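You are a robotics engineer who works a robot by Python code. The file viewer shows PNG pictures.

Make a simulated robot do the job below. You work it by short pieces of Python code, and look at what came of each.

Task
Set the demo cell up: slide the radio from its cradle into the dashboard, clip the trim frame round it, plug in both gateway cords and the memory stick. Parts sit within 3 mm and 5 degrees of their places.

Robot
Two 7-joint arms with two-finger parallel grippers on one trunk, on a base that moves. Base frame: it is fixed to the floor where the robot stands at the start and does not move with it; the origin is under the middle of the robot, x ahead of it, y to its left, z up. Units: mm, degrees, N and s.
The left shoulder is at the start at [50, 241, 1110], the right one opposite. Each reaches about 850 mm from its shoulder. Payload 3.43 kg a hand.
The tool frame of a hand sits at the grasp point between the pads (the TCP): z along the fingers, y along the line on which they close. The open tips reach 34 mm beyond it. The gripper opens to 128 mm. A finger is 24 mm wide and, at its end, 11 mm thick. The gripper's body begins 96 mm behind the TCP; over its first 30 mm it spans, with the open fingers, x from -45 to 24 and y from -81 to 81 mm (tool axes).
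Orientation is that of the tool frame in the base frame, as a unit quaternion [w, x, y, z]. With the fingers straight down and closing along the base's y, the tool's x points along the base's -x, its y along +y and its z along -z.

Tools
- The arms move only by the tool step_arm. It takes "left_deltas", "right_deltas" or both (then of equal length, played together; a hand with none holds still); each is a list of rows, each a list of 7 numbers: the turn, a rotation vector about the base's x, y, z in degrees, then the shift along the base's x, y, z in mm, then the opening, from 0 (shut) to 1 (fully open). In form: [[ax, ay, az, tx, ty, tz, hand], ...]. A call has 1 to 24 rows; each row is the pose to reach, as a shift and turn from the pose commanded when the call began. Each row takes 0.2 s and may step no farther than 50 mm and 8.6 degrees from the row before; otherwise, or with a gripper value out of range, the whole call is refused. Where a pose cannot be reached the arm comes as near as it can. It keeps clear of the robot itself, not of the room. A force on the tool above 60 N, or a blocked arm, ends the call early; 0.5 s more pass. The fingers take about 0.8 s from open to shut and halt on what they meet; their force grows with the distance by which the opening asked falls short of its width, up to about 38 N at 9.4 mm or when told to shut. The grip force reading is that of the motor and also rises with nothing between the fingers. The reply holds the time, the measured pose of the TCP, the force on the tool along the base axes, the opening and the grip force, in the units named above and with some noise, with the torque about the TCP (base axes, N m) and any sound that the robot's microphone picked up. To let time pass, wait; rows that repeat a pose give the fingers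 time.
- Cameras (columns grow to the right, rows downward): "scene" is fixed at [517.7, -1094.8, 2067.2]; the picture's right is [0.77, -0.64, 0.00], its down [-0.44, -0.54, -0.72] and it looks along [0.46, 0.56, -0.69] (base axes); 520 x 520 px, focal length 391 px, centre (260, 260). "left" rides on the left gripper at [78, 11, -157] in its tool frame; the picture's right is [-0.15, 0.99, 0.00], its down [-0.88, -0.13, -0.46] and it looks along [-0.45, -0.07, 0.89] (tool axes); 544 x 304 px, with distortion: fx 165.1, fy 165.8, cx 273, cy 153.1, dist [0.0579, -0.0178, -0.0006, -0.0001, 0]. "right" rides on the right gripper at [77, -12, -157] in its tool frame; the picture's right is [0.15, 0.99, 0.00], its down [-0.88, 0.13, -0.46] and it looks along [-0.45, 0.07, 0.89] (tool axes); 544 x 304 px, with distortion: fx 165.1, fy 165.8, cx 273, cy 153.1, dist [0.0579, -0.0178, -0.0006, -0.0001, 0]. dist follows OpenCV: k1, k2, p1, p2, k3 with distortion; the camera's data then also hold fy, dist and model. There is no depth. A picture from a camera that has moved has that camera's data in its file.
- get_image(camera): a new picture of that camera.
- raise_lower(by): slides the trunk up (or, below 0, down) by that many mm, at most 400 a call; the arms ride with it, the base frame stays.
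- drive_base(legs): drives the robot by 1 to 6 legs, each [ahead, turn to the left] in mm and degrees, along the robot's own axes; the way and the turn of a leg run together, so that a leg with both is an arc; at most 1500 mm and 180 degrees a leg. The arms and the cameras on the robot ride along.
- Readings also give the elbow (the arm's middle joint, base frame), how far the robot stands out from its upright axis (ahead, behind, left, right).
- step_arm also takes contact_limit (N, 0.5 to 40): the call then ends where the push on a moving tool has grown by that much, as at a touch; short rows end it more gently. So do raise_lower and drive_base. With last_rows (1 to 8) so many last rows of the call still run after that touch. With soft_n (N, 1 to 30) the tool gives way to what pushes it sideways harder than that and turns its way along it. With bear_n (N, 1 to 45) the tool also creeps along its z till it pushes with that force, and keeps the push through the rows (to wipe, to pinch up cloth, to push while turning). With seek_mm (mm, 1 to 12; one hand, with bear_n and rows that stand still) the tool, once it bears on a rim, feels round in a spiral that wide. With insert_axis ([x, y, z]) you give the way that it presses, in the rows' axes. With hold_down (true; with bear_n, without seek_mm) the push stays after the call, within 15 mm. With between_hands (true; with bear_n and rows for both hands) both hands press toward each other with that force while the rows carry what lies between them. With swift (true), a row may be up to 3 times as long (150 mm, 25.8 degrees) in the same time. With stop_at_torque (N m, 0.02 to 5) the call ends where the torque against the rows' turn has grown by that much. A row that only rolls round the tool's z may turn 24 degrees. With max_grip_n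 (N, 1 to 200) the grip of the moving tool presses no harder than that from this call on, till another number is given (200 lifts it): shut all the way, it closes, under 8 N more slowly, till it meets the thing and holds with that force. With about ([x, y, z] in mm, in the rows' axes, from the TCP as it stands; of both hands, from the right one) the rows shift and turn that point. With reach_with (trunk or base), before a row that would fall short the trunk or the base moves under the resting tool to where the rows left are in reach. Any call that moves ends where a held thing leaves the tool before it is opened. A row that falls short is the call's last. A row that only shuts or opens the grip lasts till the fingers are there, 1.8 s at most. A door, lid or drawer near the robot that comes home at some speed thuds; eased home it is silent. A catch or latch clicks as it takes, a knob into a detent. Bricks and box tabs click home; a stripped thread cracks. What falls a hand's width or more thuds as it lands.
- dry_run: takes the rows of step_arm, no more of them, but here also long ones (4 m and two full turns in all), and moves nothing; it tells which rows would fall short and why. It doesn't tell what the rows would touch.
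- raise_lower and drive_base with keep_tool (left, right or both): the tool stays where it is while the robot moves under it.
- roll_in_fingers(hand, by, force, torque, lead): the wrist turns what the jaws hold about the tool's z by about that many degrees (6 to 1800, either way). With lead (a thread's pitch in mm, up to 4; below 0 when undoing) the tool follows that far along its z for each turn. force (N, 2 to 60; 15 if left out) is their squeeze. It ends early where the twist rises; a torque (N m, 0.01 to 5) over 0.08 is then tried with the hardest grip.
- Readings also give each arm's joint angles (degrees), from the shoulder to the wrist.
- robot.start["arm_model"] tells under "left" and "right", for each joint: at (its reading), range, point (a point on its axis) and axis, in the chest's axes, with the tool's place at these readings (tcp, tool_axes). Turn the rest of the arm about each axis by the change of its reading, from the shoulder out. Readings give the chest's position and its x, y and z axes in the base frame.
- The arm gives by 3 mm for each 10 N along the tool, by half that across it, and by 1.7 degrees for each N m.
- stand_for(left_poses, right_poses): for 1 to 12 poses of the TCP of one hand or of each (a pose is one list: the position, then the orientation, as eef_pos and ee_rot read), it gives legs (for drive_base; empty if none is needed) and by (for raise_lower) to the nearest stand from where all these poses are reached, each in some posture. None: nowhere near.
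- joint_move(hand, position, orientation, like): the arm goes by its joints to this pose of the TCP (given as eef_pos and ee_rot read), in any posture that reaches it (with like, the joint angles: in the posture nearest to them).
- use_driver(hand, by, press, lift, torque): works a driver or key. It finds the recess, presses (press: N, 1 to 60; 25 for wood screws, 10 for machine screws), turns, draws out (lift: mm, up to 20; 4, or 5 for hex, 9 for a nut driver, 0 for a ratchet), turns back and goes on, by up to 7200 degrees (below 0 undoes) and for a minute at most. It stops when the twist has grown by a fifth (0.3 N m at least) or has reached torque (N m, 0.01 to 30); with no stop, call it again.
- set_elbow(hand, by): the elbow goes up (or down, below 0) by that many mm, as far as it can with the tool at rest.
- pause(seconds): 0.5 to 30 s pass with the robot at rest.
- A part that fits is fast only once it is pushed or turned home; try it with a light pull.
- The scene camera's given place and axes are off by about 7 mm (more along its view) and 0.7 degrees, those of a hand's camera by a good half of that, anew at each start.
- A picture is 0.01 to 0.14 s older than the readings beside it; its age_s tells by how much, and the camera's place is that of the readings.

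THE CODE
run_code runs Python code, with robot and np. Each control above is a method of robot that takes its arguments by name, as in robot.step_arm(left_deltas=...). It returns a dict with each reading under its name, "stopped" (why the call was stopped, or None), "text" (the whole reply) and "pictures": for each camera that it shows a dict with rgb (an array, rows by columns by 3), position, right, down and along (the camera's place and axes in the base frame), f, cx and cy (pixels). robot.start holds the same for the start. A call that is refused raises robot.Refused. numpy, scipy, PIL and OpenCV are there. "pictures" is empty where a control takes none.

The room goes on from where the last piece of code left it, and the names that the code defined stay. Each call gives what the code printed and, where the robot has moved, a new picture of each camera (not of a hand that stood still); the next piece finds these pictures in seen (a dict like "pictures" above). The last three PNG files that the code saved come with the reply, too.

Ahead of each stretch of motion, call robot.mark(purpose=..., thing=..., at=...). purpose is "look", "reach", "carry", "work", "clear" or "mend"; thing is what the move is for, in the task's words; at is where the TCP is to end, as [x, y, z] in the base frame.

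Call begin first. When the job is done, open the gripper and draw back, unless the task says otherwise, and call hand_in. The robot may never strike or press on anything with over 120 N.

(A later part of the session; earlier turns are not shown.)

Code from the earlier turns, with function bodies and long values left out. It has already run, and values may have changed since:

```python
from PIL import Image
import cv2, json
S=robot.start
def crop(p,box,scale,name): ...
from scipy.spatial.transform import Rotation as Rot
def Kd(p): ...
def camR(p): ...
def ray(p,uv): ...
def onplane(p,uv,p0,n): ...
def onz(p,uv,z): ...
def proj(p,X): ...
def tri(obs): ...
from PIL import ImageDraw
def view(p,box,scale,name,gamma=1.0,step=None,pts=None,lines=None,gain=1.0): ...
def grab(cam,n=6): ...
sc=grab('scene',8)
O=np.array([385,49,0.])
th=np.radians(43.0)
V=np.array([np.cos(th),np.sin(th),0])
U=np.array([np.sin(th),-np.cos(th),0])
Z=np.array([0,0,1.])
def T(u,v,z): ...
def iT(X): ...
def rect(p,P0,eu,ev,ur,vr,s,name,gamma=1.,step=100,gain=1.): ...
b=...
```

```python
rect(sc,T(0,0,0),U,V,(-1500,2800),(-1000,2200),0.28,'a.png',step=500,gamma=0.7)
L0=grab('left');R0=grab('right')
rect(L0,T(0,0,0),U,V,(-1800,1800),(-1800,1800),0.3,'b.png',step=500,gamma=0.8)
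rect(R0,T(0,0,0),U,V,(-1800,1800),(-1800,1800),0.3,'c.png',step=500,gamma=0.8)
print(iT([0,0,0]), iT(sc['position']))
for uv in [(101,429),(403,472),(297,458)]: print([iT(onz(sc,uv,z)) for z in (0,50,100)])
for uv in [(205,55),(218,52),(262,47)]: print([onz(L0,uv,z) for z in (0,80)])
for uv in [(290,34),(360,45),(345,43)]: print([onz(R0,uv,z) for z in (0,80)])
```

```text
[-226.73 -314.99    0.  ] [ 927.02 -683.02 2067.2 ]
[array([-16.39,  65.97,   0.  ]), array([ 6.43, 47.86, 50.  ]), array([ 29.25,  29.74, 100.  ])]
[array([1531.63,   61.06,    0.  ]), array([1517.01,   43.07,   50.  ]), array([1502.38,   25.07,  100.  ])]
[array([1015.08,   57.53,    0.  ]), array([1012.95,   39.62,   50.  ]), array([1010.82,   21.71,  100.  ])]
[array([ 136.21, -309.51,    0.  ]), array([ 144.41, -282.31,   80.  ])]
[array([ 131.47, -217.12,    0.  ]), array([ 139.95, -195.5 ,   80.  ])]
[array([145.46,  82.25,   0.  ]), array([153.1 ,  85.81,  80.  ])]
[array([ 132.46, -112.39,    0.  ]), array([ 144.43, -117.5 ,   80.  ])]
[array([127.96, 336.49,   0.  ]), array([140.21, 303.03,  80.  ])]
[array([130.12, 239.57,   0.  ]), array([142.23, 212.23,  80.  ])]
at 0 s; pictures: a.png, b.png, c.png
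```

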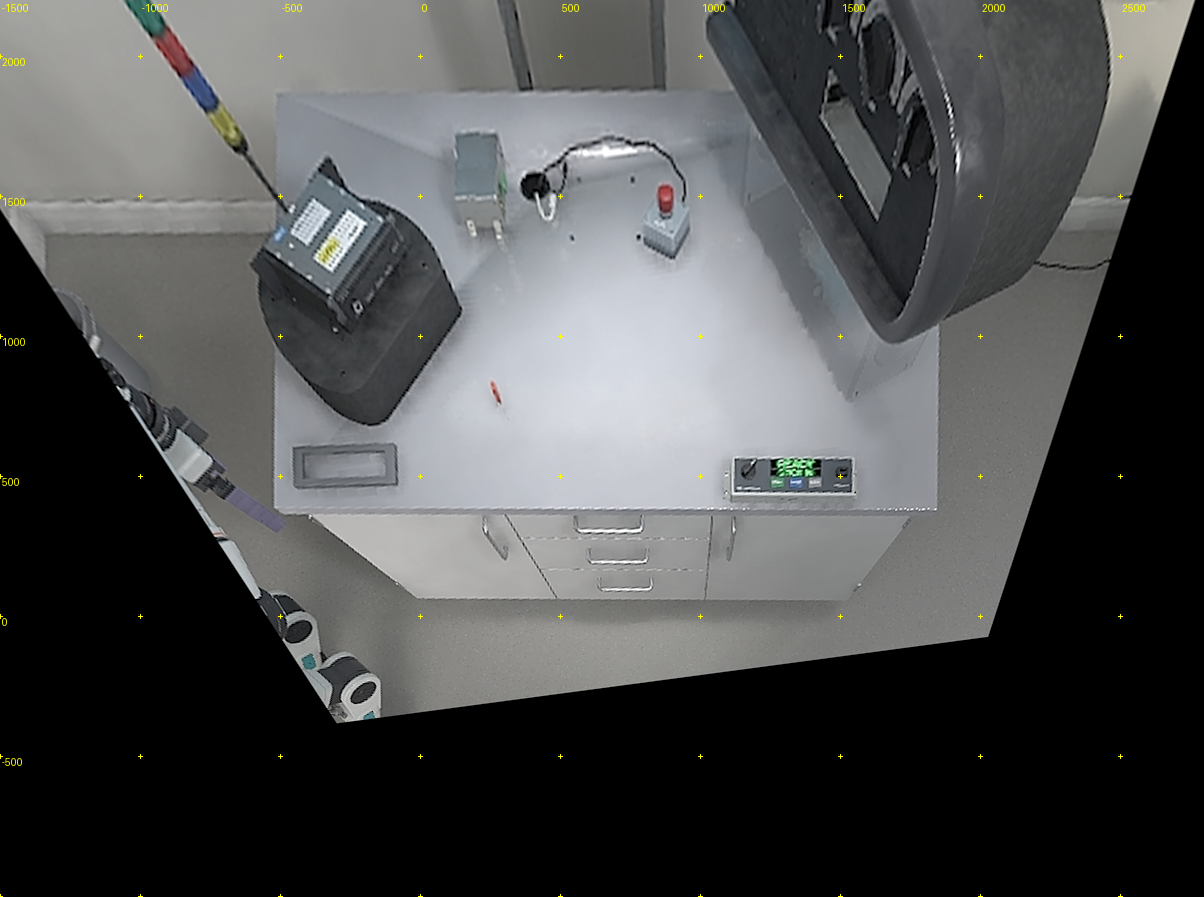

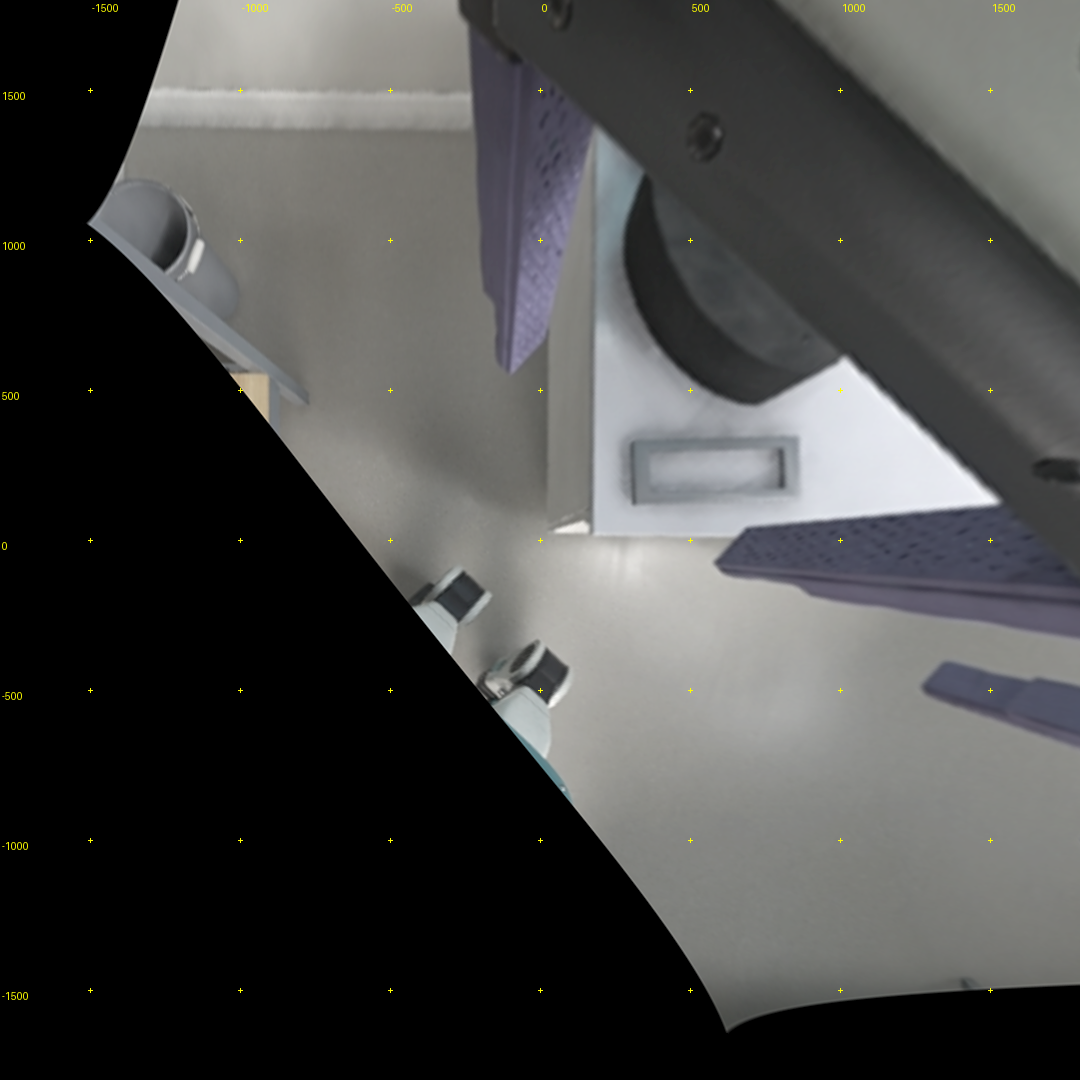

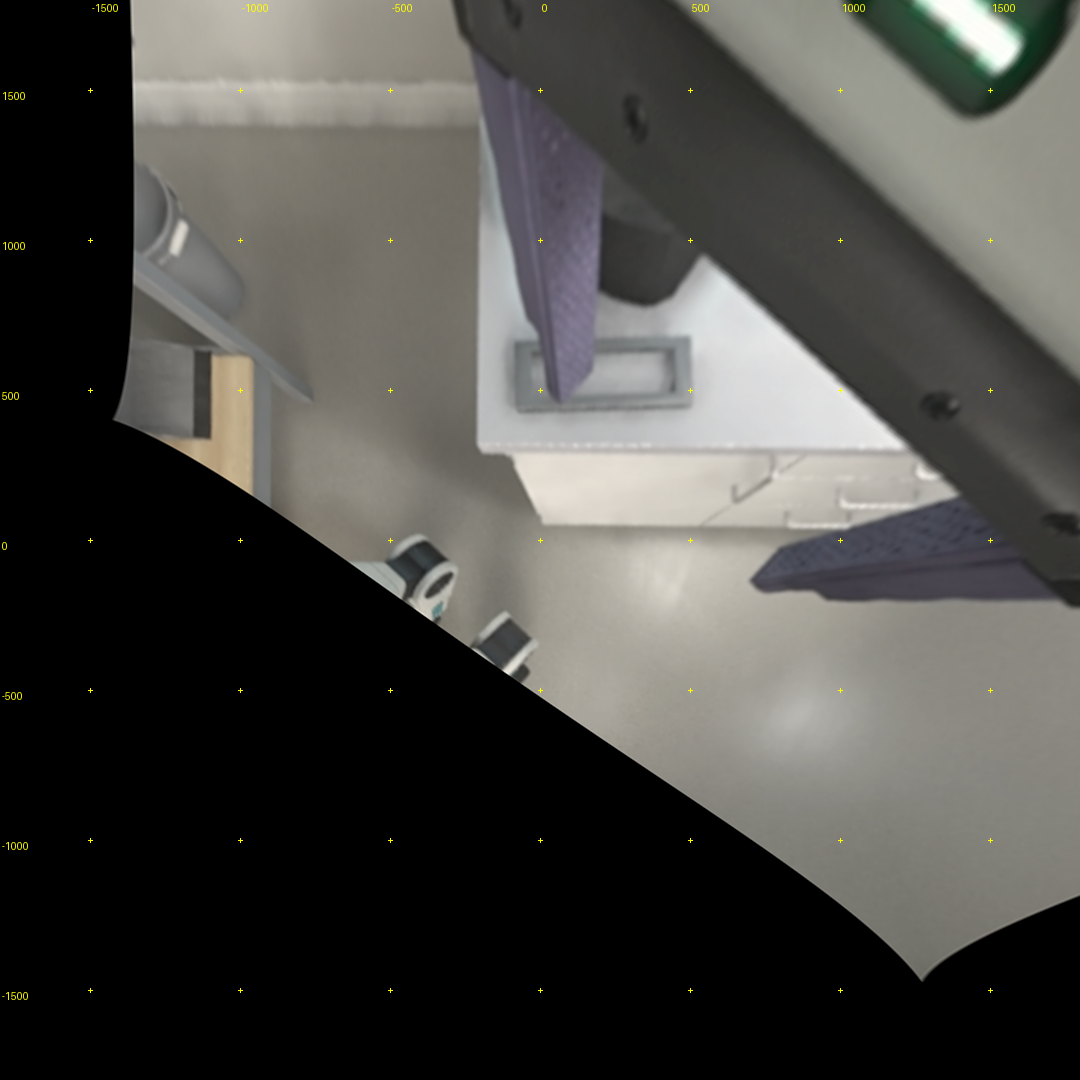

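```python
print(tri([(L0,(264,46)),(R0,(360,44))]),tri([(L0,(211,54)),(R0,(293,33))]))
def quat(R):
    q=Rot.from_matrix(R).as_quat(); return [float(q[3]),float(q[0]),float(q[1]),float(q[2])]
def qR(q): return Rot.from_quat([q[1],q[2],q[3],q[0]]).as_matrix()
def nrm(v): v=np.array(v,float); return v/np.linalg.norm(v)
def Rzy(z,y):
    z=nrm(z);y=np.array(y,float);y=nrm(y-z*(y@z));return np.array([np.cross(y,z),y,z]).T
def Rzx(z,x):
    z=nrm(z);x=np.array(x,float);x=nrm(x-z*(x@z));return np.array([x,np.cross(z,x),z]).T
def D(a,el=0):
    a=np.radians(a);e=np.radians(el);return (np.cos(a)*U+np.sin(a)*V)*np.cos(e)+np.sin(e)*Z
def pose(p,R): return [float(x) for x in p]+quat(R)
def endpose(legs,st):
    x,y,h=st
    for a,t in legs:
        h0=np.radians(h);tt=np.radians(t)
        if abs(tt)<1e-6: x+=a*np.cos(h0);y+=a*np.sin(h0)
        else: x+=a/tt*(np.sin(h0+tt)-np.sin(h0));y+=-a/tt*(np.cos(h0+tt)-np.cos(h0))
        h+=t
    return x,y,h
def sf(**k):
    r=robot.stand_for(**k)
    if r.get('legs') is not None:
        x,y,h=endpose(r['legs'],cur['robot x, y, heading']); print('  stand uv',iT([x,y,0])[:2],'head(table)',round(h+47,1),'by',r.get('by'),r['legs'])
    else: print('  ',r['text'])
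    return r
cur=S
for hand in('left','right'):
    print(hand)
    for nm,ps in dict(gw=[pose(T(660,760,790),Rzx(-Z,-U)),pose(T(570,700,800),Rzx(-Z,-U))],
       gw2=[pose(T(660,760,790),Rzx(-Z,U)),pose(T(570,700,800),Rzx(-Z,U))],
       gw45=[pose(T(660,760,790),Rzx(D(90,-45),Z))],
       radioA=[pose(T(290,400,900),Rzy(D(144),Z))],radioB=[pose(T(290,400,900),Rzy(D(144),-Z))],
       slotA=[pose(T(1220,420,1100),Rzy(D(29),Z))],slotB=[pose(T(1220,420,1100),Rzy(D(29),-Z))]).items():
        print(nm); r=sf(**{hand+'_poses':ps})
print(r)
```

```text
(array([199.55, 114.98, 525.5 ]), [array([0.4, 1.7]), array([ 0.5, -2. ])]) (array([ 187.59, -130.09,  442.12]), [array([0.7, 1.5]), array([ 0.1, -2. ])])
left
gw
   legs: None
by: None
gw2
   legs: None
by: None
gw45
   legs: None
by: None
radioA
  stand uv [ 302.61 -294.52] head(table) 47.0 by -100.0 [[0.0, -45.0], [530.3, 0.0], [0.0, 45.0]]
radioB
  stand uv [ 302.61 -294.52] head(table) 47.0 by -100.0 [[0.0, -45.0], [530.3, 0.0], [0.0, 45.0]]
slotA
  stand uv [ 781.48 -330.64] head(table) 17.0 by 0.0 [[0.0, -48.0], [1009.0, 0.0], [0.0, 18.0]]
slotB
  stand uv [ 781.48 -330.64] head(table) 17.0 by 0.0 [[0.0, -48.0], [1009.0, 0.0], [0.0, 18.0]]
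right
gw
   legs: None
by: None
gw2
   legs: None
by: None
gw45
   legs: None
by: None
radioA
  stand uv [  90.64 -301.93] head(table) 107.0 by -100.0 [[0.0, -45.0], [318.2, 0.0], [0.0, 105.0]]
radioB
  stand uv [  90.64 -301.93] head(table) 107.0 by -100.0 [[0.0, -45.0], [318.2, 0.0], [0.0, 105.0]]
slotA
  stand uv [ 675.46 -335.09] head(table) 137.0 by 0.0 [[0.0, -48.4], [903.1, 0.0], [0.0, 138.4]]
slotB
  stand uv [ 675.46 -335.09] head(table) 137.0 by 0.0 [[0.0, -48.4], [903.1, 0.0], [0.0, 138.4]]
{'stopped': None, 'text': 'legs: [[0.0, -48.4], [903.1, 0.0], [0.0, 138.4]]\nby: 0.0', 'legs': [[0.0, -48.4], [903.1, 0.0], [0.0, 138.4]], 'by': 0.0, 'pictures': {}}
at 0 s; pictures: scene
```

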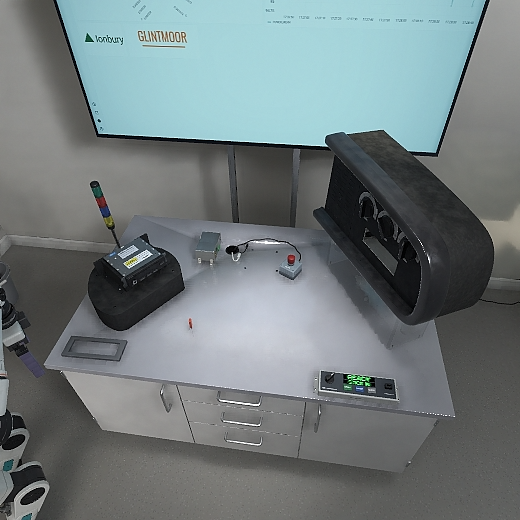

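```python
import time
t0=time.time()
for hand in('left','right'):
  for v in (650,700,760):
    for el in (-60,-40,-20):
        print(hand,v,el,end=' '); r=sf(**{hand+'_poses':[pose(T(640,v,780),Rzx(D(90,el),Z))]})
print(time.time()-t0)
```

```text
left 650 -60    legs: None
by: None
left 650 -40   stand uv [ 514.68 -287.12] head(table) 17.0 by -200.0 [[0.0, -45.0], [742.5, 0.0], [0.0, 15.0]]
left 650 -20   stand uv [ 514.68 -287.12] head(table) 17.0 by -200.0 [[0.0, -45.0], [742.5, 0.0], [0.0, 15.0]]
left 700 -60    legs: None
by: None
left 700 -40    legs: None
by: None
left 700 -20   stand uv [ 514.68 -287.12] head(table) 17.0 by -200.0 [[0.0, -45.0], [742.5, 0.0], [0.0, 15.0]]
left 760 -60    legs: None
by: None
left 760 -40    legs: None
by: None
left 760 -20    legs: None
by: None
right 650 -60    legs: None
by: None
right 650 -40   stand uv [ 514.68 -287.12] head(table) 137.0 by -100.0 [[0.0, -45.0], [742.5, 0.0], [0.0, 135.0]]
right 650 -20   stand uv [ 514.68 -287.12] head(table) 137.0 by -200.0 [[0.0, -45.0], [742.5, 0.0], [0.0, 135.0]]
right 700 -60    legs: None
by: None
right 700 -40    legs: None
by: None
right 700 -20   stand uv [ 514.68 -287.12] head(table) 137.0 by -200.0 [[0.0, -45.0], [742.5, 0.0], [0.0, 135.0]]
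right 760 -60    legs: None
by: None
right 760 -40    legs: None
by: None
right 760 -20    legs: None
by: None
8.048538208007812
at 0 s; pictures: scene
```

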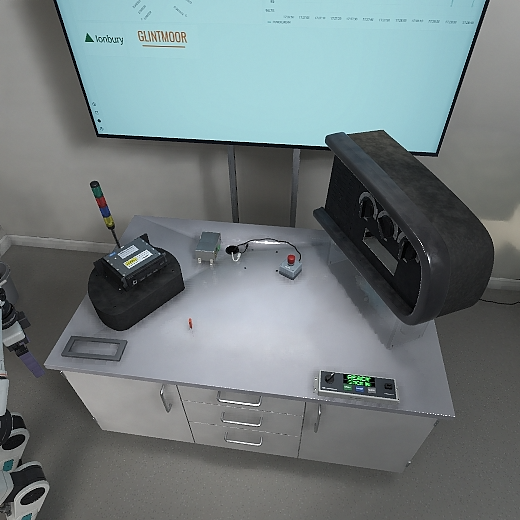

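```python
from scipy.optimize import least_squares
AM=S['arm_model']
def rv(a,ang):
    a=np.asarray(a,float);a=a/np.linalg.norm(a);K=np.array([[0,-a[2],a[1]],[a[2],0,-a[0]],[-a[1],a[0],0]]);return np.eye(3)+np.sin(ang)*K+(1-np.cos(ang))*K@K
_M={h:{k:np.array(v,float) for k,v in AM[h].items()} for h in AM}
def fk(h,q):
    m=_M[h];R=np.eye(3);t=np.zeros(3);pts=[]
    dq=np.radians(np.asarray(q)-m['at'])
    for i in range(7):
        p=m['point'][i];pts.append(R@p+t)
        Ri=rv(m['axis'][i],dq[i]);t=t+R@(p-Ri@p);R=R@Ri
    return R@m['tcp']+t,R@m['tool_axes'].T,np.array(pts)
def chest(st):  # st=(u,v,table heading,z)
    return T(st[0],st[1],st[3]),rv(Z,np.radians(st[2]-47))
def ik(h,st,p,R,q0,w=0.02,margin=4):
    c,Rc=chest(st);pl=Rc.T@(np.array(p)-c);Rl=Rc.T@R;rg=_M[h]['range'];lo=rg[:,0]+margin;hi=rg[:,1]-margin;q0=np.array(q0,float)
    def f(q):
        a,b,_=fk(h,q);E=b@Rl.T
        return np.r_[a-pl,200*Rot.from_matrix(E).as_rotvec(),w*(q-q0)]
    s=least_squares(f,np.clip(q0,lo+.1,hi-.1),bounds=(lo,hi),max_nfev=60,xtol=1e-5,ftol=1e-5)
    pts=fk(h,s.x)[2]@Rc.T+c
    return s.x,np.linalg.norm(s.fun[:6]),pts
rng=np.random.default_rng(0)
def iks(h,st,p,R,n=12):
    rg=_M[h]['range'];out=[]
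    for i in range(n):
        q,e,pts=ik(h,st,p,R,rng.uniform(rg[:,0],rg[:,1]),w=0.005)
        if e<1: out.append((q,pts))
    return out
for hand in('left','right'):
  for u,v,el in ((665,770,-70),(665,770,-55),(570,700,-85),(570,700,-70)):
        print(hand,u,v,el,end=' '); r=sf(**{hand+'_poses':[pose(T(u,v,790),Rzx(D(0,el),Z))]})
for uv in [(215,254),(216.5,248),(218,247),(219.5,238)]: print(iT(onplane(sc,uv,T(525,0,0),U)))
# tower light
for z in (750,850,950,1050,1150,1250): print(z,iT(onz(sc,(119,247),z)),iT(onz(sc,(94.5,183),z)))
```

```text
left 665 770 -70    legs: None
by: None
left 665 770 -55    legs: None
by: None
left 570 700 -85    legs: None
by: None
left 570 700 -70    legs: None
by: None
right 665 770 -70    legs: None
by: None
right 665 770 -55    legs: None
by: None
right 570 700 -85    legs: None
by: None
right 570 700 -70   stand uv [-312.36  586.06] head(table) 77.0 by -100.0 [[0.0, 48.4], [903.1, 0.0], [0.0, -18.4]]
[525.   673.45 763.72]
[525.   710.46 770.05]
[525.   739.24 751.02]
[525.   783.54 772.87]
750 [ 30.79 674.73 750.  ] [-345.03 1214.2   750.  ]
850 [ 98.83 571.66 850.  ] [-248.46 1070.16  850.  ]
950 [166.87 468.58 950.  ] [-151.89  926.13  950.  ]
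1050 [ 234.91  365.5  1050.  ] [ -55.32  782.09 1050.  ]
1150 [ 302.95  262.42 1150.  ] [  41.26  638.06 1150.  ]
1250 [ 370.99  159.34 1250.  ] [ 137.83  494.03 1250.  ]
at 0 s; pictures: scene
```

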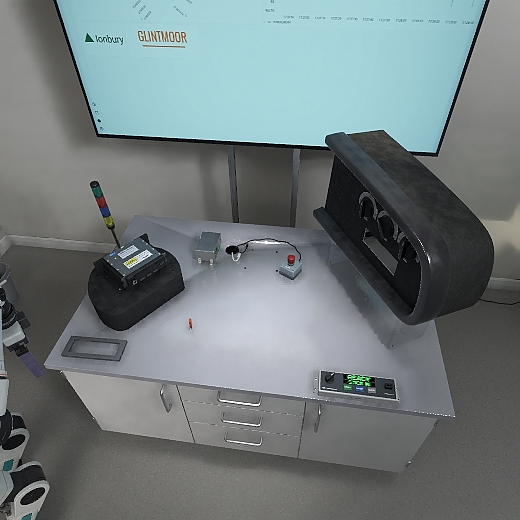

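```python
from scipy.spatial.transform import Slerp
def interp(wps,ds=40,da=12):
    out=[]
    for (p0,R0_),(p1,R1_) in zip(wps[:-1],wps[1:]):
        r=Rot.from_matrix(R1_@R0_.T).as_rotvec();n=max(1,int(np.ceil(max(np.linalg.norm(p1-p0)/ds,np.degrees(np.linalg.norm(r))/da))))
        for k in range(1,n+1): out.append((p0+(p1-p0)*k/n,Rot.from_rotvec(r*k/n).as_matrix()@R0_,k==n))
    return out
def follow(h,st,q,wps,verbose=False):
    c,Rc=chest(st);a,b,_=fk(h,q);wps=[(c+Rc@a,Rc@b)]+list(wps);rg=_M[h]['range'];me=0;mm=999;mj=0
    for p,R,last in interp(wps,60,15):
        q2,e,pts=ik(h,st,p,R,q,w=0.05);mj=max(mj,np.abs(q2-q).max());q=q2;me=max(me,e);mm=min(mm,np.min(np.minimum(q-rg[:,0],rg[:,1]-q)))
        if verbose and last: print('   ',iT(p).round(),q.round(),round(e,1),'elbow',iT(pts[3]).round())
    return round(me,1),round(mm),round(mj),q
qL=np.array(S['left_joint angles'])
t0=time.time()
for st in [(740,-300,30,1110),(780,-300,47,1110),(680,-300,10,1110)]:
  for sg in (1,-1):
    Rr=Rzy(D(144),sg*Z);Rs=Rzy(D(29),sg*Z);g=T(290,400,900);s=T(1200,410,1100)
    print(st,sg,follow('left',st,qL,[(g-150*D(144)+60*Z,Rr),(g,Rr),(g-120*D(144)+40*Z,Rr),(T(720,450,1050),Rzy(D(90),sg*Z)),(s-170*D(29),Rs),(s,Rs)],True))
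print(time.time()-t0)
```

```text
[411. 312. 960.] [  26.  119.  -91.  131.   23. -111.   72.] 0.1 elbow [ 472.  148. 1230.]
    [290. 400. 900.] [  23.  110. -104.   98.   19.  -84.   77.] 0.0 elbow [ 480.  173. 1187.]
    [387. 329. 940.] [  25.  117.  -94.  125.   21. -106.   74.] 0.0 elbow [ 475.  155. 1220.]
    [ 720.  450. 1050.] [ 23. 117. -54. 130.  -3. -83.  38.] 0.0 elbow [ 488.  159. 1233.]
    [1051.  328. 1100.] [ 32.  83. -30. 121.   2. -34.  -8.] 0.1 elbow [ 545.  219. 1077.]
    [1200.  410. 1100.] [ 63.  52. -50.  81.  16. -25. -38.] 0.0 elbow [ 709.  230. 1029.]
(740, -300, 30, 1110) 1 (np.float64(280.0), 4, 82, array([ 63.07,  51.63, -49.64,  80.88,  15.92, -24.63, -38.28]))
    [411. 312. 960.] [  26.  119.  -91.  131.   23. -111. -108.] 0.1 elbow [ 472.  148. 1230.]
    [290. 400. 900.] [  23.  110. -104.   98.   19.  -84. -103.] 0.0 elbow [ 480.  173. 1187.]
    [387. 329. 940.] [  25.  117.  -94.  125.   21. -106. -106.] 0.0 elbow [ 475.  155. 1220.]
    [ 720.  450. 1050.] [  22.  118.  -54.  130.   -3.  -83. -142.] 0.0 elbow [ 488.  159. 1234.]
    [1051.  328. 1100.] [ 133.   84. -138.  121.   -9.  -35. -168.] 2.0 elbow [ 547.  221. 1130.]
    [1200.  410. 1100.] [ 111.   53. -125.   81.  -18.  -25. -143.] 0.0 elbow [ 708.  235. 1171.]
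(740, -300, 30, 1110) -1 (np.float64(275.6), 4, 113, array([ 111.22,   53.17, -124.77,   80.88,  -18.25,  -25.36, -143.37]))
    [411. 312. 960.] [ 123.  122. -143.  126.  -24. -111.    9.] 2.4 elbow [ 359.   -1. 1014.]
    [290. 400. 900.] [ 115.  113. -143.   94.  -15.  -86.   29.] 0.1 elbow [ 361.   28. 1048.]
    [387. 329. 940.] [ 113.  115. -140.  120.  -17. -109.   21.] 0.0 elbow [ 357.   18. 1049.]
    [ 720.  450. 1050.] [ 120.   86. -133.  122.   -8.  -79.   12.] 0.0 elbow [ 437.  138. 1115.]
    [1051.  328. 1100.] [ 115.   60. -123.  112.  -16.  -32.   28.] 0.0 elbow [ 554.  194. 1172.]
    [1200.  410. 1100.] [ 100.   32. -111.   67.  -23.  -18.   39.] 0.0 elbow [ 713.  199. 1152.]
(780, -300, 47, 1110) 1 (np.float64(259.7), 4, 116, array([ 100.32,   31.93, -111.4 ,   66.79,  -22.97,  -17.53,   38.83]))
    [411. 312. 960.] [ 120.  120. -142.  126.  -23. -111. -168.] 4.9 elbow [ 357.    2. 1025.]
    [290. 400. 900.] [ 115.  113. -143.   94.  -15.  -86. -151.] 0.1 elbow [ 361.   29. 1049.]
    [387. 329. 940.] [ 113.  115. -140.  120.  -17. -109. -159.] 0.0 elbow [ 357.   19. 1049.]
    [ 720.  450. 1050.] [ 120.   87. -133.  122.   -8.  -79. -168.] 0.0 elbow [ 437.  138. 1115.]
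    [1051.  328. 1100.] [ 115.   60. -123.  112.  -16.  -32. -152.] 0.0 elbow [ 554.  194. 1172.]
    [1200.  410. 1100.] [ 100.   32. -111.   67.  -23.  -18. -141.] 0.0 elbow [ 713.  199. 1152.]
(780, -300, 47, 1110) -1 (np.float64(270.2), 4, 125, array([ 100.28,   31.94, -111.33,   66.78,  -22.95,  -17.52, -141.25]))
    [411. 312. 960.] [  24.  126. -113.  132.   31. -101.   91.] 0.0 elbow [ 568.  192. 1258.]
    [290. 400. 900.] [  29.  109. -136.   98.   30.  -74.   99.] 0.0 elbow [ 581.  229. 1182.]
    [387. 329. 940.] [  25.  122. -118.  125.   30.  -96.   93.] 0.0 elbow [ 571.  203. 1240.]
    [ 720.  450. 1050.] [ 15. 137. -76. 134.   1. -83.  66.] 0.0 elbow [ 598.  158. 1319.]
    [1051.  328. 1100.] [ 10. 131. -44. 127. -32. -50.  66.] 0.0 elbow [ 626.  181. 1303.]
    [1200.  410. 1100.] [-30. 126.  -6.  89. -27. -36.  71.] 0.0 elbow [ 751.  212. 1257.]
(680, -300, 10, 1110) 1 (np.float64(198.4), 4, 78, array([-30.29, 126.36,  -5.81,  88.58, -27.45, -36.27,  70.96]))
    [411. 312. 960.] [   7.  122. -104.  132.   36.  -95.  -80.] 0.0 elbow [ 616.  210. 1258.]
    [290. 400. 900.] [   6.  104. -122.   98.   35.  -69.  -74.] 0.0 elbow [ 618.  243. 1167.]
    [387. 329. 940.] [   6.  118. -108.  125.   35.  -90.  -79.] 0.0 elbow [ 618.  221. 1236.]
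    [ 720.  450. 1050.] [  -0.  141.  -72.  134.    4.  -82. -102.] 0.0 elbow [ 658.  155. 1338.]
    [1051.  328. 1100.] [   0.  139.  -42.  127.  -34.  -55. -103.] 0.0 elbow [ 664.  160. 1334.]
    [1200.  410. 1100.] [-32. 135. -13.  89. -29. -40. -97.] 0.0 elbow [ 778.  189. 1281.]
(680, -300, 10, 1110) -1 (np.float64(188.0), 4, 70, array([-32.42, 134.64, -13.09,  88.57, -28.53, -40.36, -96.68]))
6.270068883895874
at 0 s; pictures: none, as the robot has not moved
```

```python
def show(r):
    global cur
    cur=r
    s='t=%.1f stopped=%s'%(r['time_s'],r['stopped'])
    for h in('left','right'):
        if h+'_eef_pos' in r and (h in HANDS):
            R=qR(r[h+'_ee_rot']);B=np.array([U,V,Z])
            s+='\n %s uvz=%s z=%s y=%s F=%s Tq=%s w=%.1f gf=%.1f q=%s elbow=%s'%(h,iT(r[h+'_eef_pos']).round(1),np.array2string(B@R[:,2],precision=3),np.array2string(B@R[:,1],precision=3),(B@r[h+'_contact_force']).round(1),(B@r[h+'_wrist_torque']),r[h+'_width'],r[h+'_gripper_force'],np.round(r[h+'_joint angles']),iT(r[h+'_elbow']).round())
    s+='\n chest %s head %.1f out %s'%(iT(r['chest position']).round(1),r['robot x, y, heading'][2]+47,r.get('stands out'))
    for l in r['text'].split('\n'):
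        if not l.startswith(('left_','right_','time_s','chest','robot x','stands','trunk tr')): s+='\n >> '+l
    print(s);return r
HANDS=['left']
legs=[[0,-50],[953,0],[120,58]]
e=endpose(legs,(0,0,0));print(iT([e[0],e[1],0]),e[2]+47)
robot.mark(purpose='reach',thing='radio',at=[float(x) for x in T(290,400,900)])
r=show(robot.drive_base(legs=legs))
```

```text
[ 828.27 -314.48    0.  ] 55
t=10.1 stopped=None
 left uvz=[ 916.    53.9 1170.1] z=[ 0.  0. -1.] y=[-0.832  0.555  0.   ] F=[-1.   0.5  0.7] Tq=[0.01 0.04 0.04] w=128.2 gf=0.1 q=[ 129.   32.  -82.   96.  128. -112.   74.] elbow=[ 647.  122. 1286.]
 chest [ 829.3 -309.2 1110.4] head 56.4 out [446.0, 280.0, 453.0, 490.0]
at 10 s; pictures: scene, right, left
```

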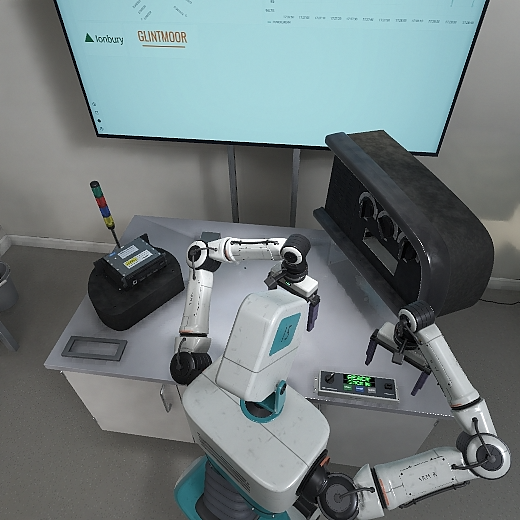

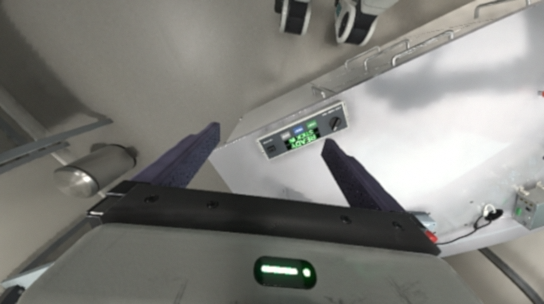

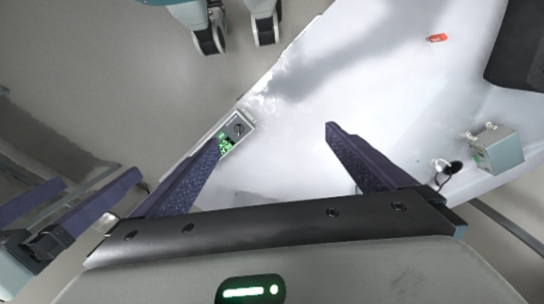

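```python
L1=grab('left');R1=grab('right');sc1=grab('scene',4)
view(L1,(415,110,535,205),10,'a.png')
view(L1,(415,20,460,55),20,'b.png')
rect(R1,T(0,0,790),U,V,(1000,1340),(-20,140),3.5,'c.png',step=50)
```

```text
at 10 s; pictures: a.png, b.png, c.png
```

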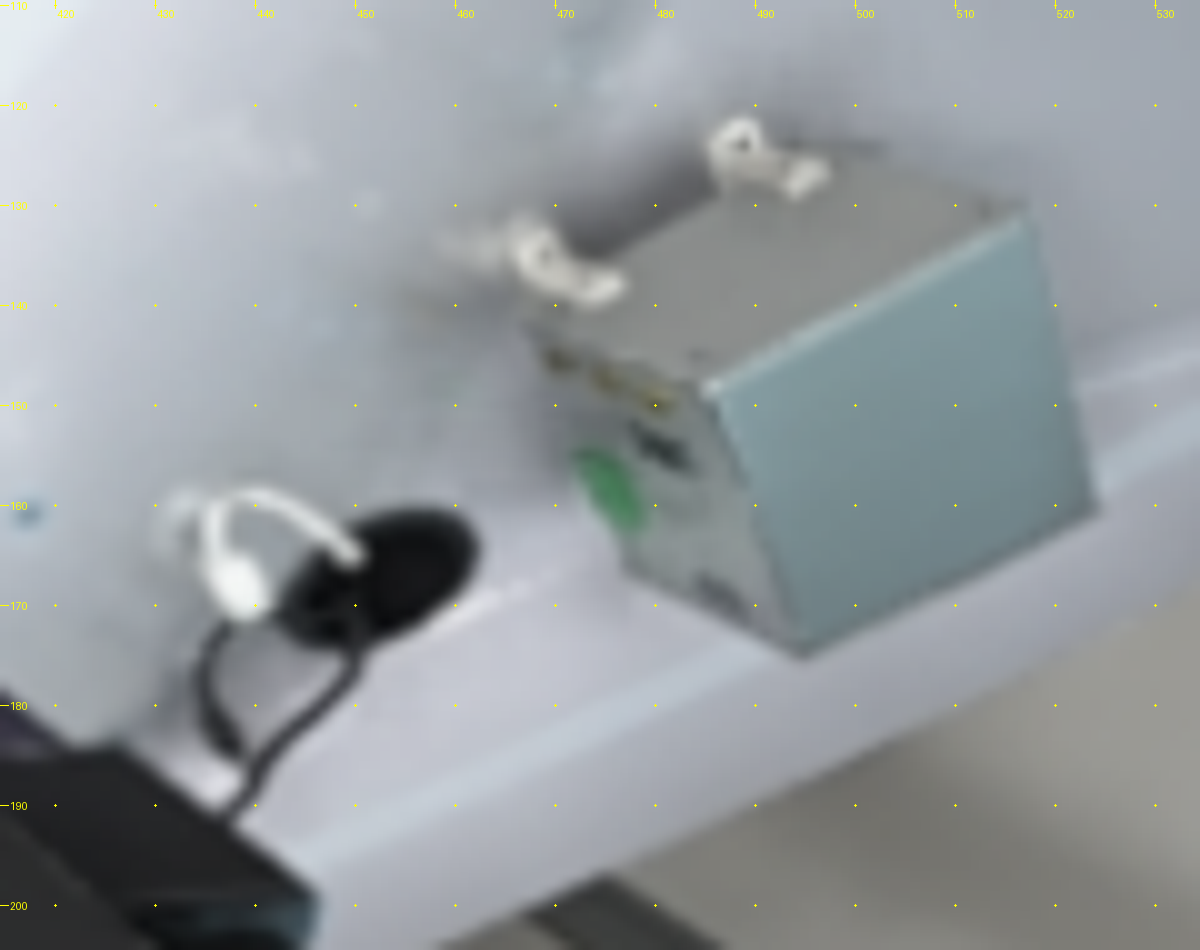

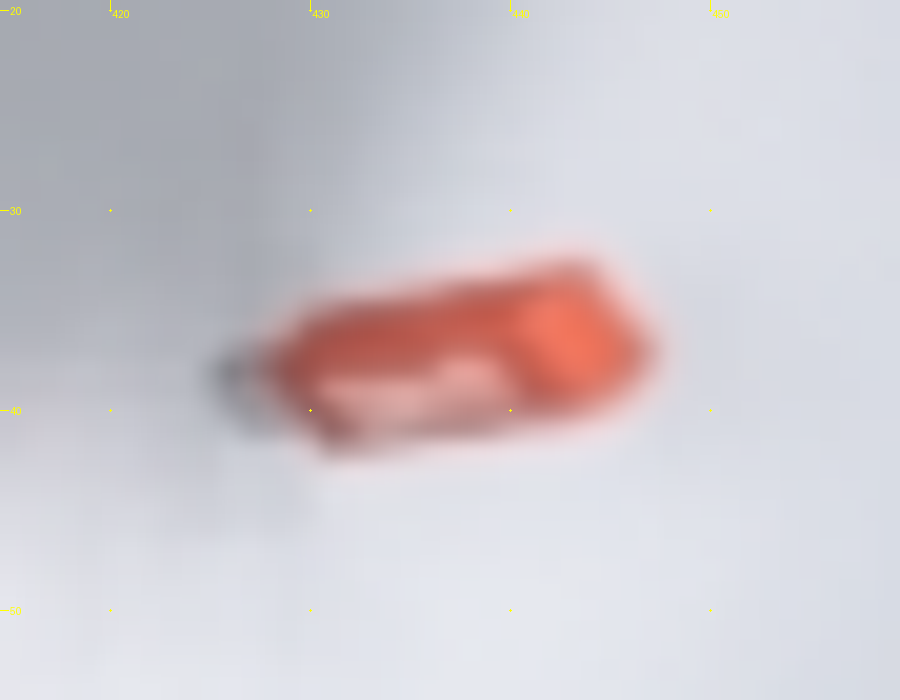

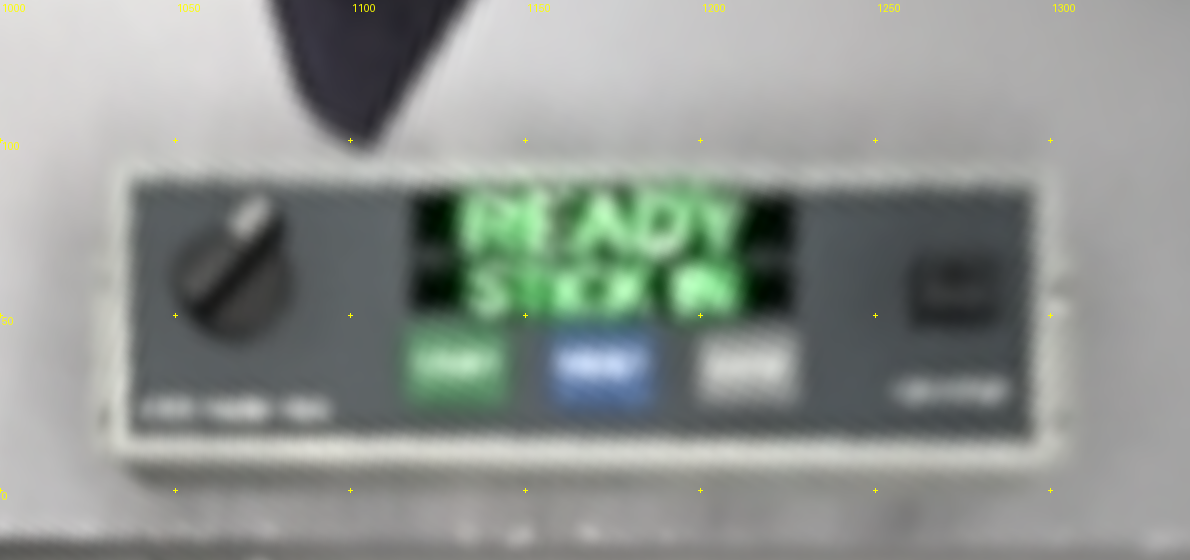

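```python
from scipy.interpolate import CubicSpline, PchipInterpolator
from scipy.spatial.transform import RotationSpline
CMD={h:[np.array(cur[h+'_eef_pos']),qR(cur[h+'_ee_rot']),1.0] for h in('left','right')}
def sync(h='left',r=None):
    r=r or cur; CMD[h][0]=np.array(r[h+'_eef_pos'],float);CMD[h][1]=qR(r[h+'_ee_rot'])
def stand(): c=iT(cur['chest position']);return (c[0],c[1],cur['robot x, y, heading'][2]+47,c[2])
def plan(h,wps,ds=42,da=7.5,ease=True,n=None,start=None):
    W=[tuple(start or CMD[h])]
    for w in wps: W.append((np.array(w[0],float),W[-1][1] if len(w)<2 or w[1] is None else w[1],W[-1][2] if len(w)<3 else w[2]))
    seg=[max(np.linalg.norm(b[0]-a[0])/ds,np.degrees(Rot.from_matrix(b[1]@a[1].T).magnitude())/da,1e-3) for a,b in zip(W[:-1],W[1:])]
    t=np.r_[0,np.cumsum(seg)]
    ps=PchipInterpolator(t,np.array([w[0] for w in W]));rs=Slerp(t,Rot.from_matrix(np.array([w[1] for w in W])))
    tt=np.linspace(0,t[-1],400);P=ps(tt);Rr=rs(tt)
    d=np.maximum(np.linalg.norm(np.diff(P,axis=0),axis=1)/ds,np.degrees((Rr[1:]*Rr[:-1].inv()).magnitude())/da);s=np.r_[0,np.cumsum(d)]+np.linspace(0,1e-9,400)
    if n is None: n=max(1,int(np.ceil(s[-1]+(1.0 if ease and s[-1]>1 else 0))))
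    wt=np.ones(n)
    if ease and n>2: wt[0]=wt[-1]=0.5
    ti=np.clip(np.interp(np.cumsum(wt)/wt.sum()*s[-1],s,tt),0,t[-1])
    return [(ps(x),rs(x).as_matrix(),float(np.interp(x,t,[w[2] for w in W]))) for x in ti]
def rows(h,pl):
    p0,R0_,_=CMD[h]
    return [[float(x) for x in np.r_[np.degrees(Rot.from_matrix(R@R0_.T).as_rotvec()),p-p0,np.clip(g,0,1)]] for p,R,g in pl]
def dry(h,wps,**k):
    pl=plan(h,wps,**k);n=len(pl)
    if n>24: pl=plan(h,wps,n=24)
    print(n,'rows;',robot.dry_run(**{h+'_deltas':rows(h,pl)})['text'])
def play(h,pl,quiet=False,**kw):
    for i in range(0,len(pl),24):
        ch=pl[i:i+24];r=robot.step_arm(**{h+'_deltas':rows(h,ch)},**kw)
        CMD[h]=[ch[-1][0].copy(),ch[-1][1].copy(),ch[-1][2]]
        if r['stopped'] or 'bear_n' in kw or 'soft_n' in kw: sync(h,r)
        if r['stopped']: break
    global cur;cur=r
    return r if quiet else show(r)
def go(h,wps,ds=42,da=7.5,ease=True,hold=0,n=None,**kw):
    pl=plan(h,wps,ds,da,ease,n);return play(h,pl+[pl[-1]]*hold,**kw)
Rr=Rzy(D(144),Z);g=T(290,400,900)
w1=(T(930,300,1130),Rzy(D(58,-10),Z))
w2=(T(680,420,1050),Rzy(D(105,-10),Z))
w3=(g-130*D(144)+30*Z,Rr)
st=stand()
for z in (1110,1020): print(follow('left',st[:3]+(z,),qL,[w1,w2,w3,(g,Rr)],True))
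dry('left',[w1]);dry('left',[w1,w2,w3,(g,Rr)])
```

```text
[ 930.  300. 1130.] [ 125.   63. -115.  131.   24.  -66.    1.] 0.0 elbow [ 508.  126. 1194.]
    [ 680.  420. 1050.] [ 118.   75. -125.  120.   12.  -89.   10.] 0.0 elbow [ 459.  103. 1143.]
    [395. 324. 930.] [ 105.   96. -140.  112.   -6. -106.   32.] 0.0 elbow [ 389.   23. 1090.]
    [290. 400. 900.] [ 102.   91. -143.   84.   -2.  -82.   42.] 0.0 elbow [ 404.   47. 1096.]
(np.float64(0.0), 4, 18, array([ 101.63,   90.81, -143.  ,   83.85,   -2.26,  -81.56,   41.65]))
    [ 930.  300. 1130.] [ 133.   61. -107.  125.   42.  -66.  -11.] 0.0 elbow [ 509.  116. 1132.]
    [ 680.  420. 1050.] [ 128.   75. -119.  118.   22.  -90.   -3.] 0.0 elbow [ 456.   98. 1072.]
    [395. 324. 930.] [ 117.  107. -129.  120.  -12. -104.    8.] 0.0 elbow [371. -20. 974.]
    [290. 400. 900.] [ 117.  105. -131.   93.  -10.  -80.   15.] 0.0 elbow [375.  -9. 979.]
(np.float64(0.0), 4, 15, array([ 116.92,  104.72, -131.43,   93.07,  -10.41,  -79.73,   15.03]))
17 rows; every row is in reach
35 rows; every row is in reach
at 10 s; pictures: scene
```

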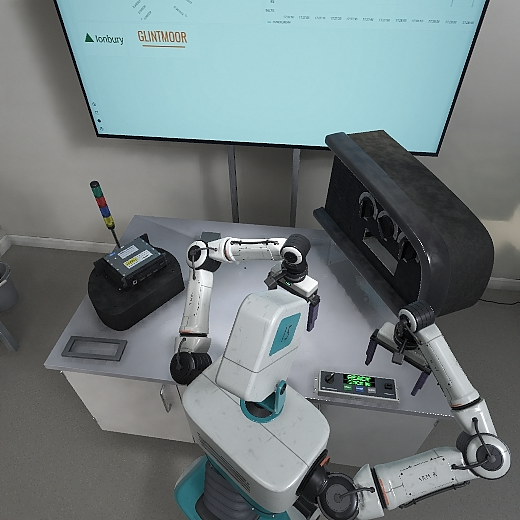

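```python
robot.mark(purpose='reach',thing='radio',at=[float(x) for x in g])
r=go('left',[w1])
L2=grab('left')
view(L2,(150,60,400,230),5,'a.png',gamma=0.6)
```

```text
t=13.9 stopped=None
 left uvz=[ 928.5  299.8 1129.5] z=[ 0.518  0.837 -0.175] y=[0.097 0.145 0.985] F=[-1.3 -0.5  0.1] Tq=[-0.03 -0.    0.  ] w=128.2 gf=0.0 q=[ 130.   62. -121.  132.   24.  -65.    4.] elbow=[ 507.  122. 1206.]
 chest [ 829.6 -309.2 1110.9] head 56.4 out [609.0, 280.0, 572.0, 491.0]
 >> left joints allow a turn about the tool's z of: [190.0, -280.0]
at 14 s; pictures: scene, left, a.png
```

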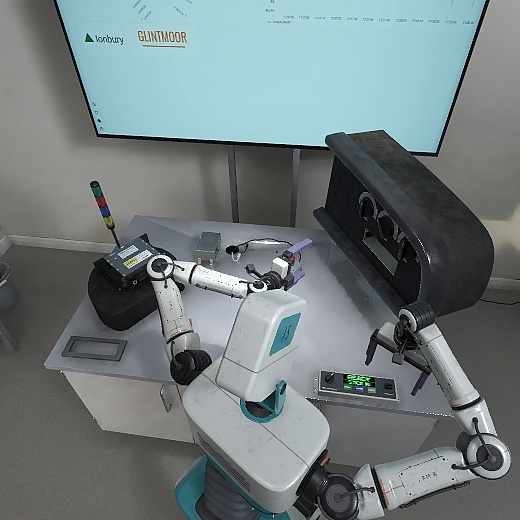

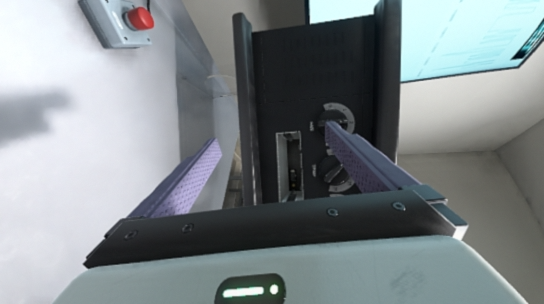

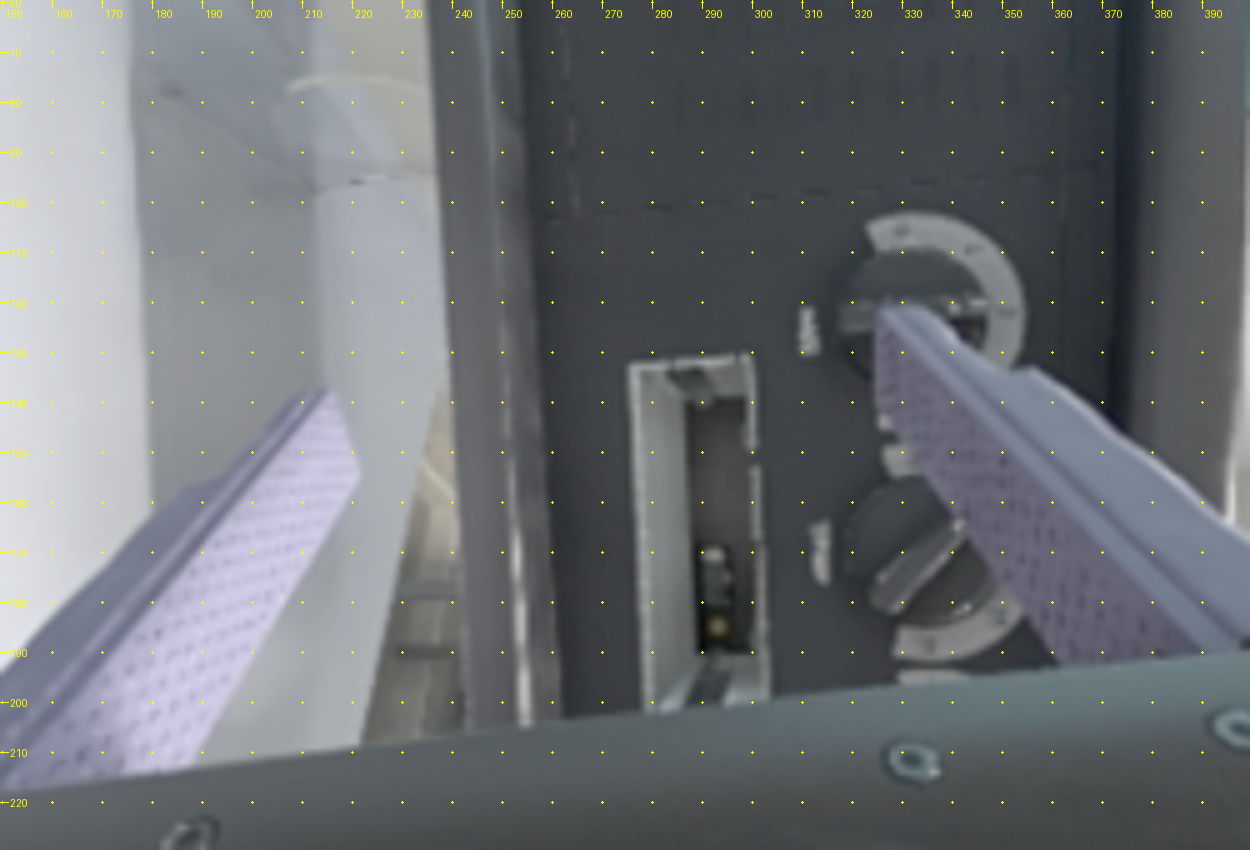

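```python
for a,b in [((275.5,132.5),(361.7,240)),((300,130),(365,226.5))]:
    X,e=tri([(L2,a),(sc,b)]);print(iT(X),e)
w2=(T(690,450,1020),Rzy(D(105,-15),Z))
r=go('left',[w2])
L3=grab('left')
```

```text
[1168.08  510.18 1067.41] [array([ 0.1, -0.2]), array([0. , 0.2])]
[1166.93  508.84 1138.46] [array([-0.4,  0.5]), array([-0.1, -0.4])]
t=16.1 stopped=None
 left uvz=[ 688.2  449.8 1020.1] z=[-0.246  0.933 -0.261] y=[-0.067  0.252  0.965] F=[ 0.4  0.2 -0.4] Tq=[0.01 0.03 0.  ] w=128.2 gf=0.1 q=[ 114.   72. -123.  112.   17.  -83.   11.] elbow=[ 475.  119. 1146.]
 chest [ 828.9 -308.3 1108.8] head 56.4 out [596.0, 280.0, 598.0, 490.0]
 >> left joints allow a turn about the tool's z of: [190.0, -170.0]
at 16 s; pictures: scene, left
```

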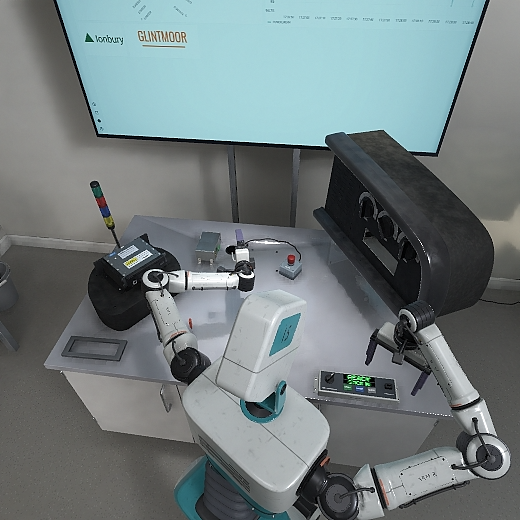

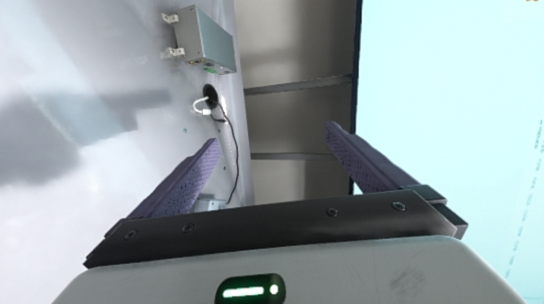

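```python
w3=(g-140*D(144)+45*Z,Rr)
dry('left',[w3])
r=go('left',[(T(530,400,975),Rzy(D(128,-6),Z)),w3])
L4=grab('left')
view(L4,(170,0,370,215),5,'a.png',gamma=0.55)
view(L3,(150,0,250,130),8,'b.png',gamma=0.9)
```

```text
9 rows; every row is in reach
t=18.4 stopped=None
 left uvz=[400.1 319.2 945.2] z=[-0.808  0.589  0.004] y=[ 0.002 -0.004  1.   ] F=[-0.9 -0.1  0.4] Tq=[-0.02 -0.01 -0.03] w=128.2 gf=0.0 q=[  94.   97. -127.  116.   -6. -108.   31.] elbow=[ 387.   20. 1096.]
 chest [ 829.  -308.1 1108.8] head 56.4 out [447.0, 280.0, 739.0, 490.0]
 >> left joints allow a turn about the tool's z of: [200.0, -140.0]
at 18 s; pictures: scene, left, a.png, b.png
```

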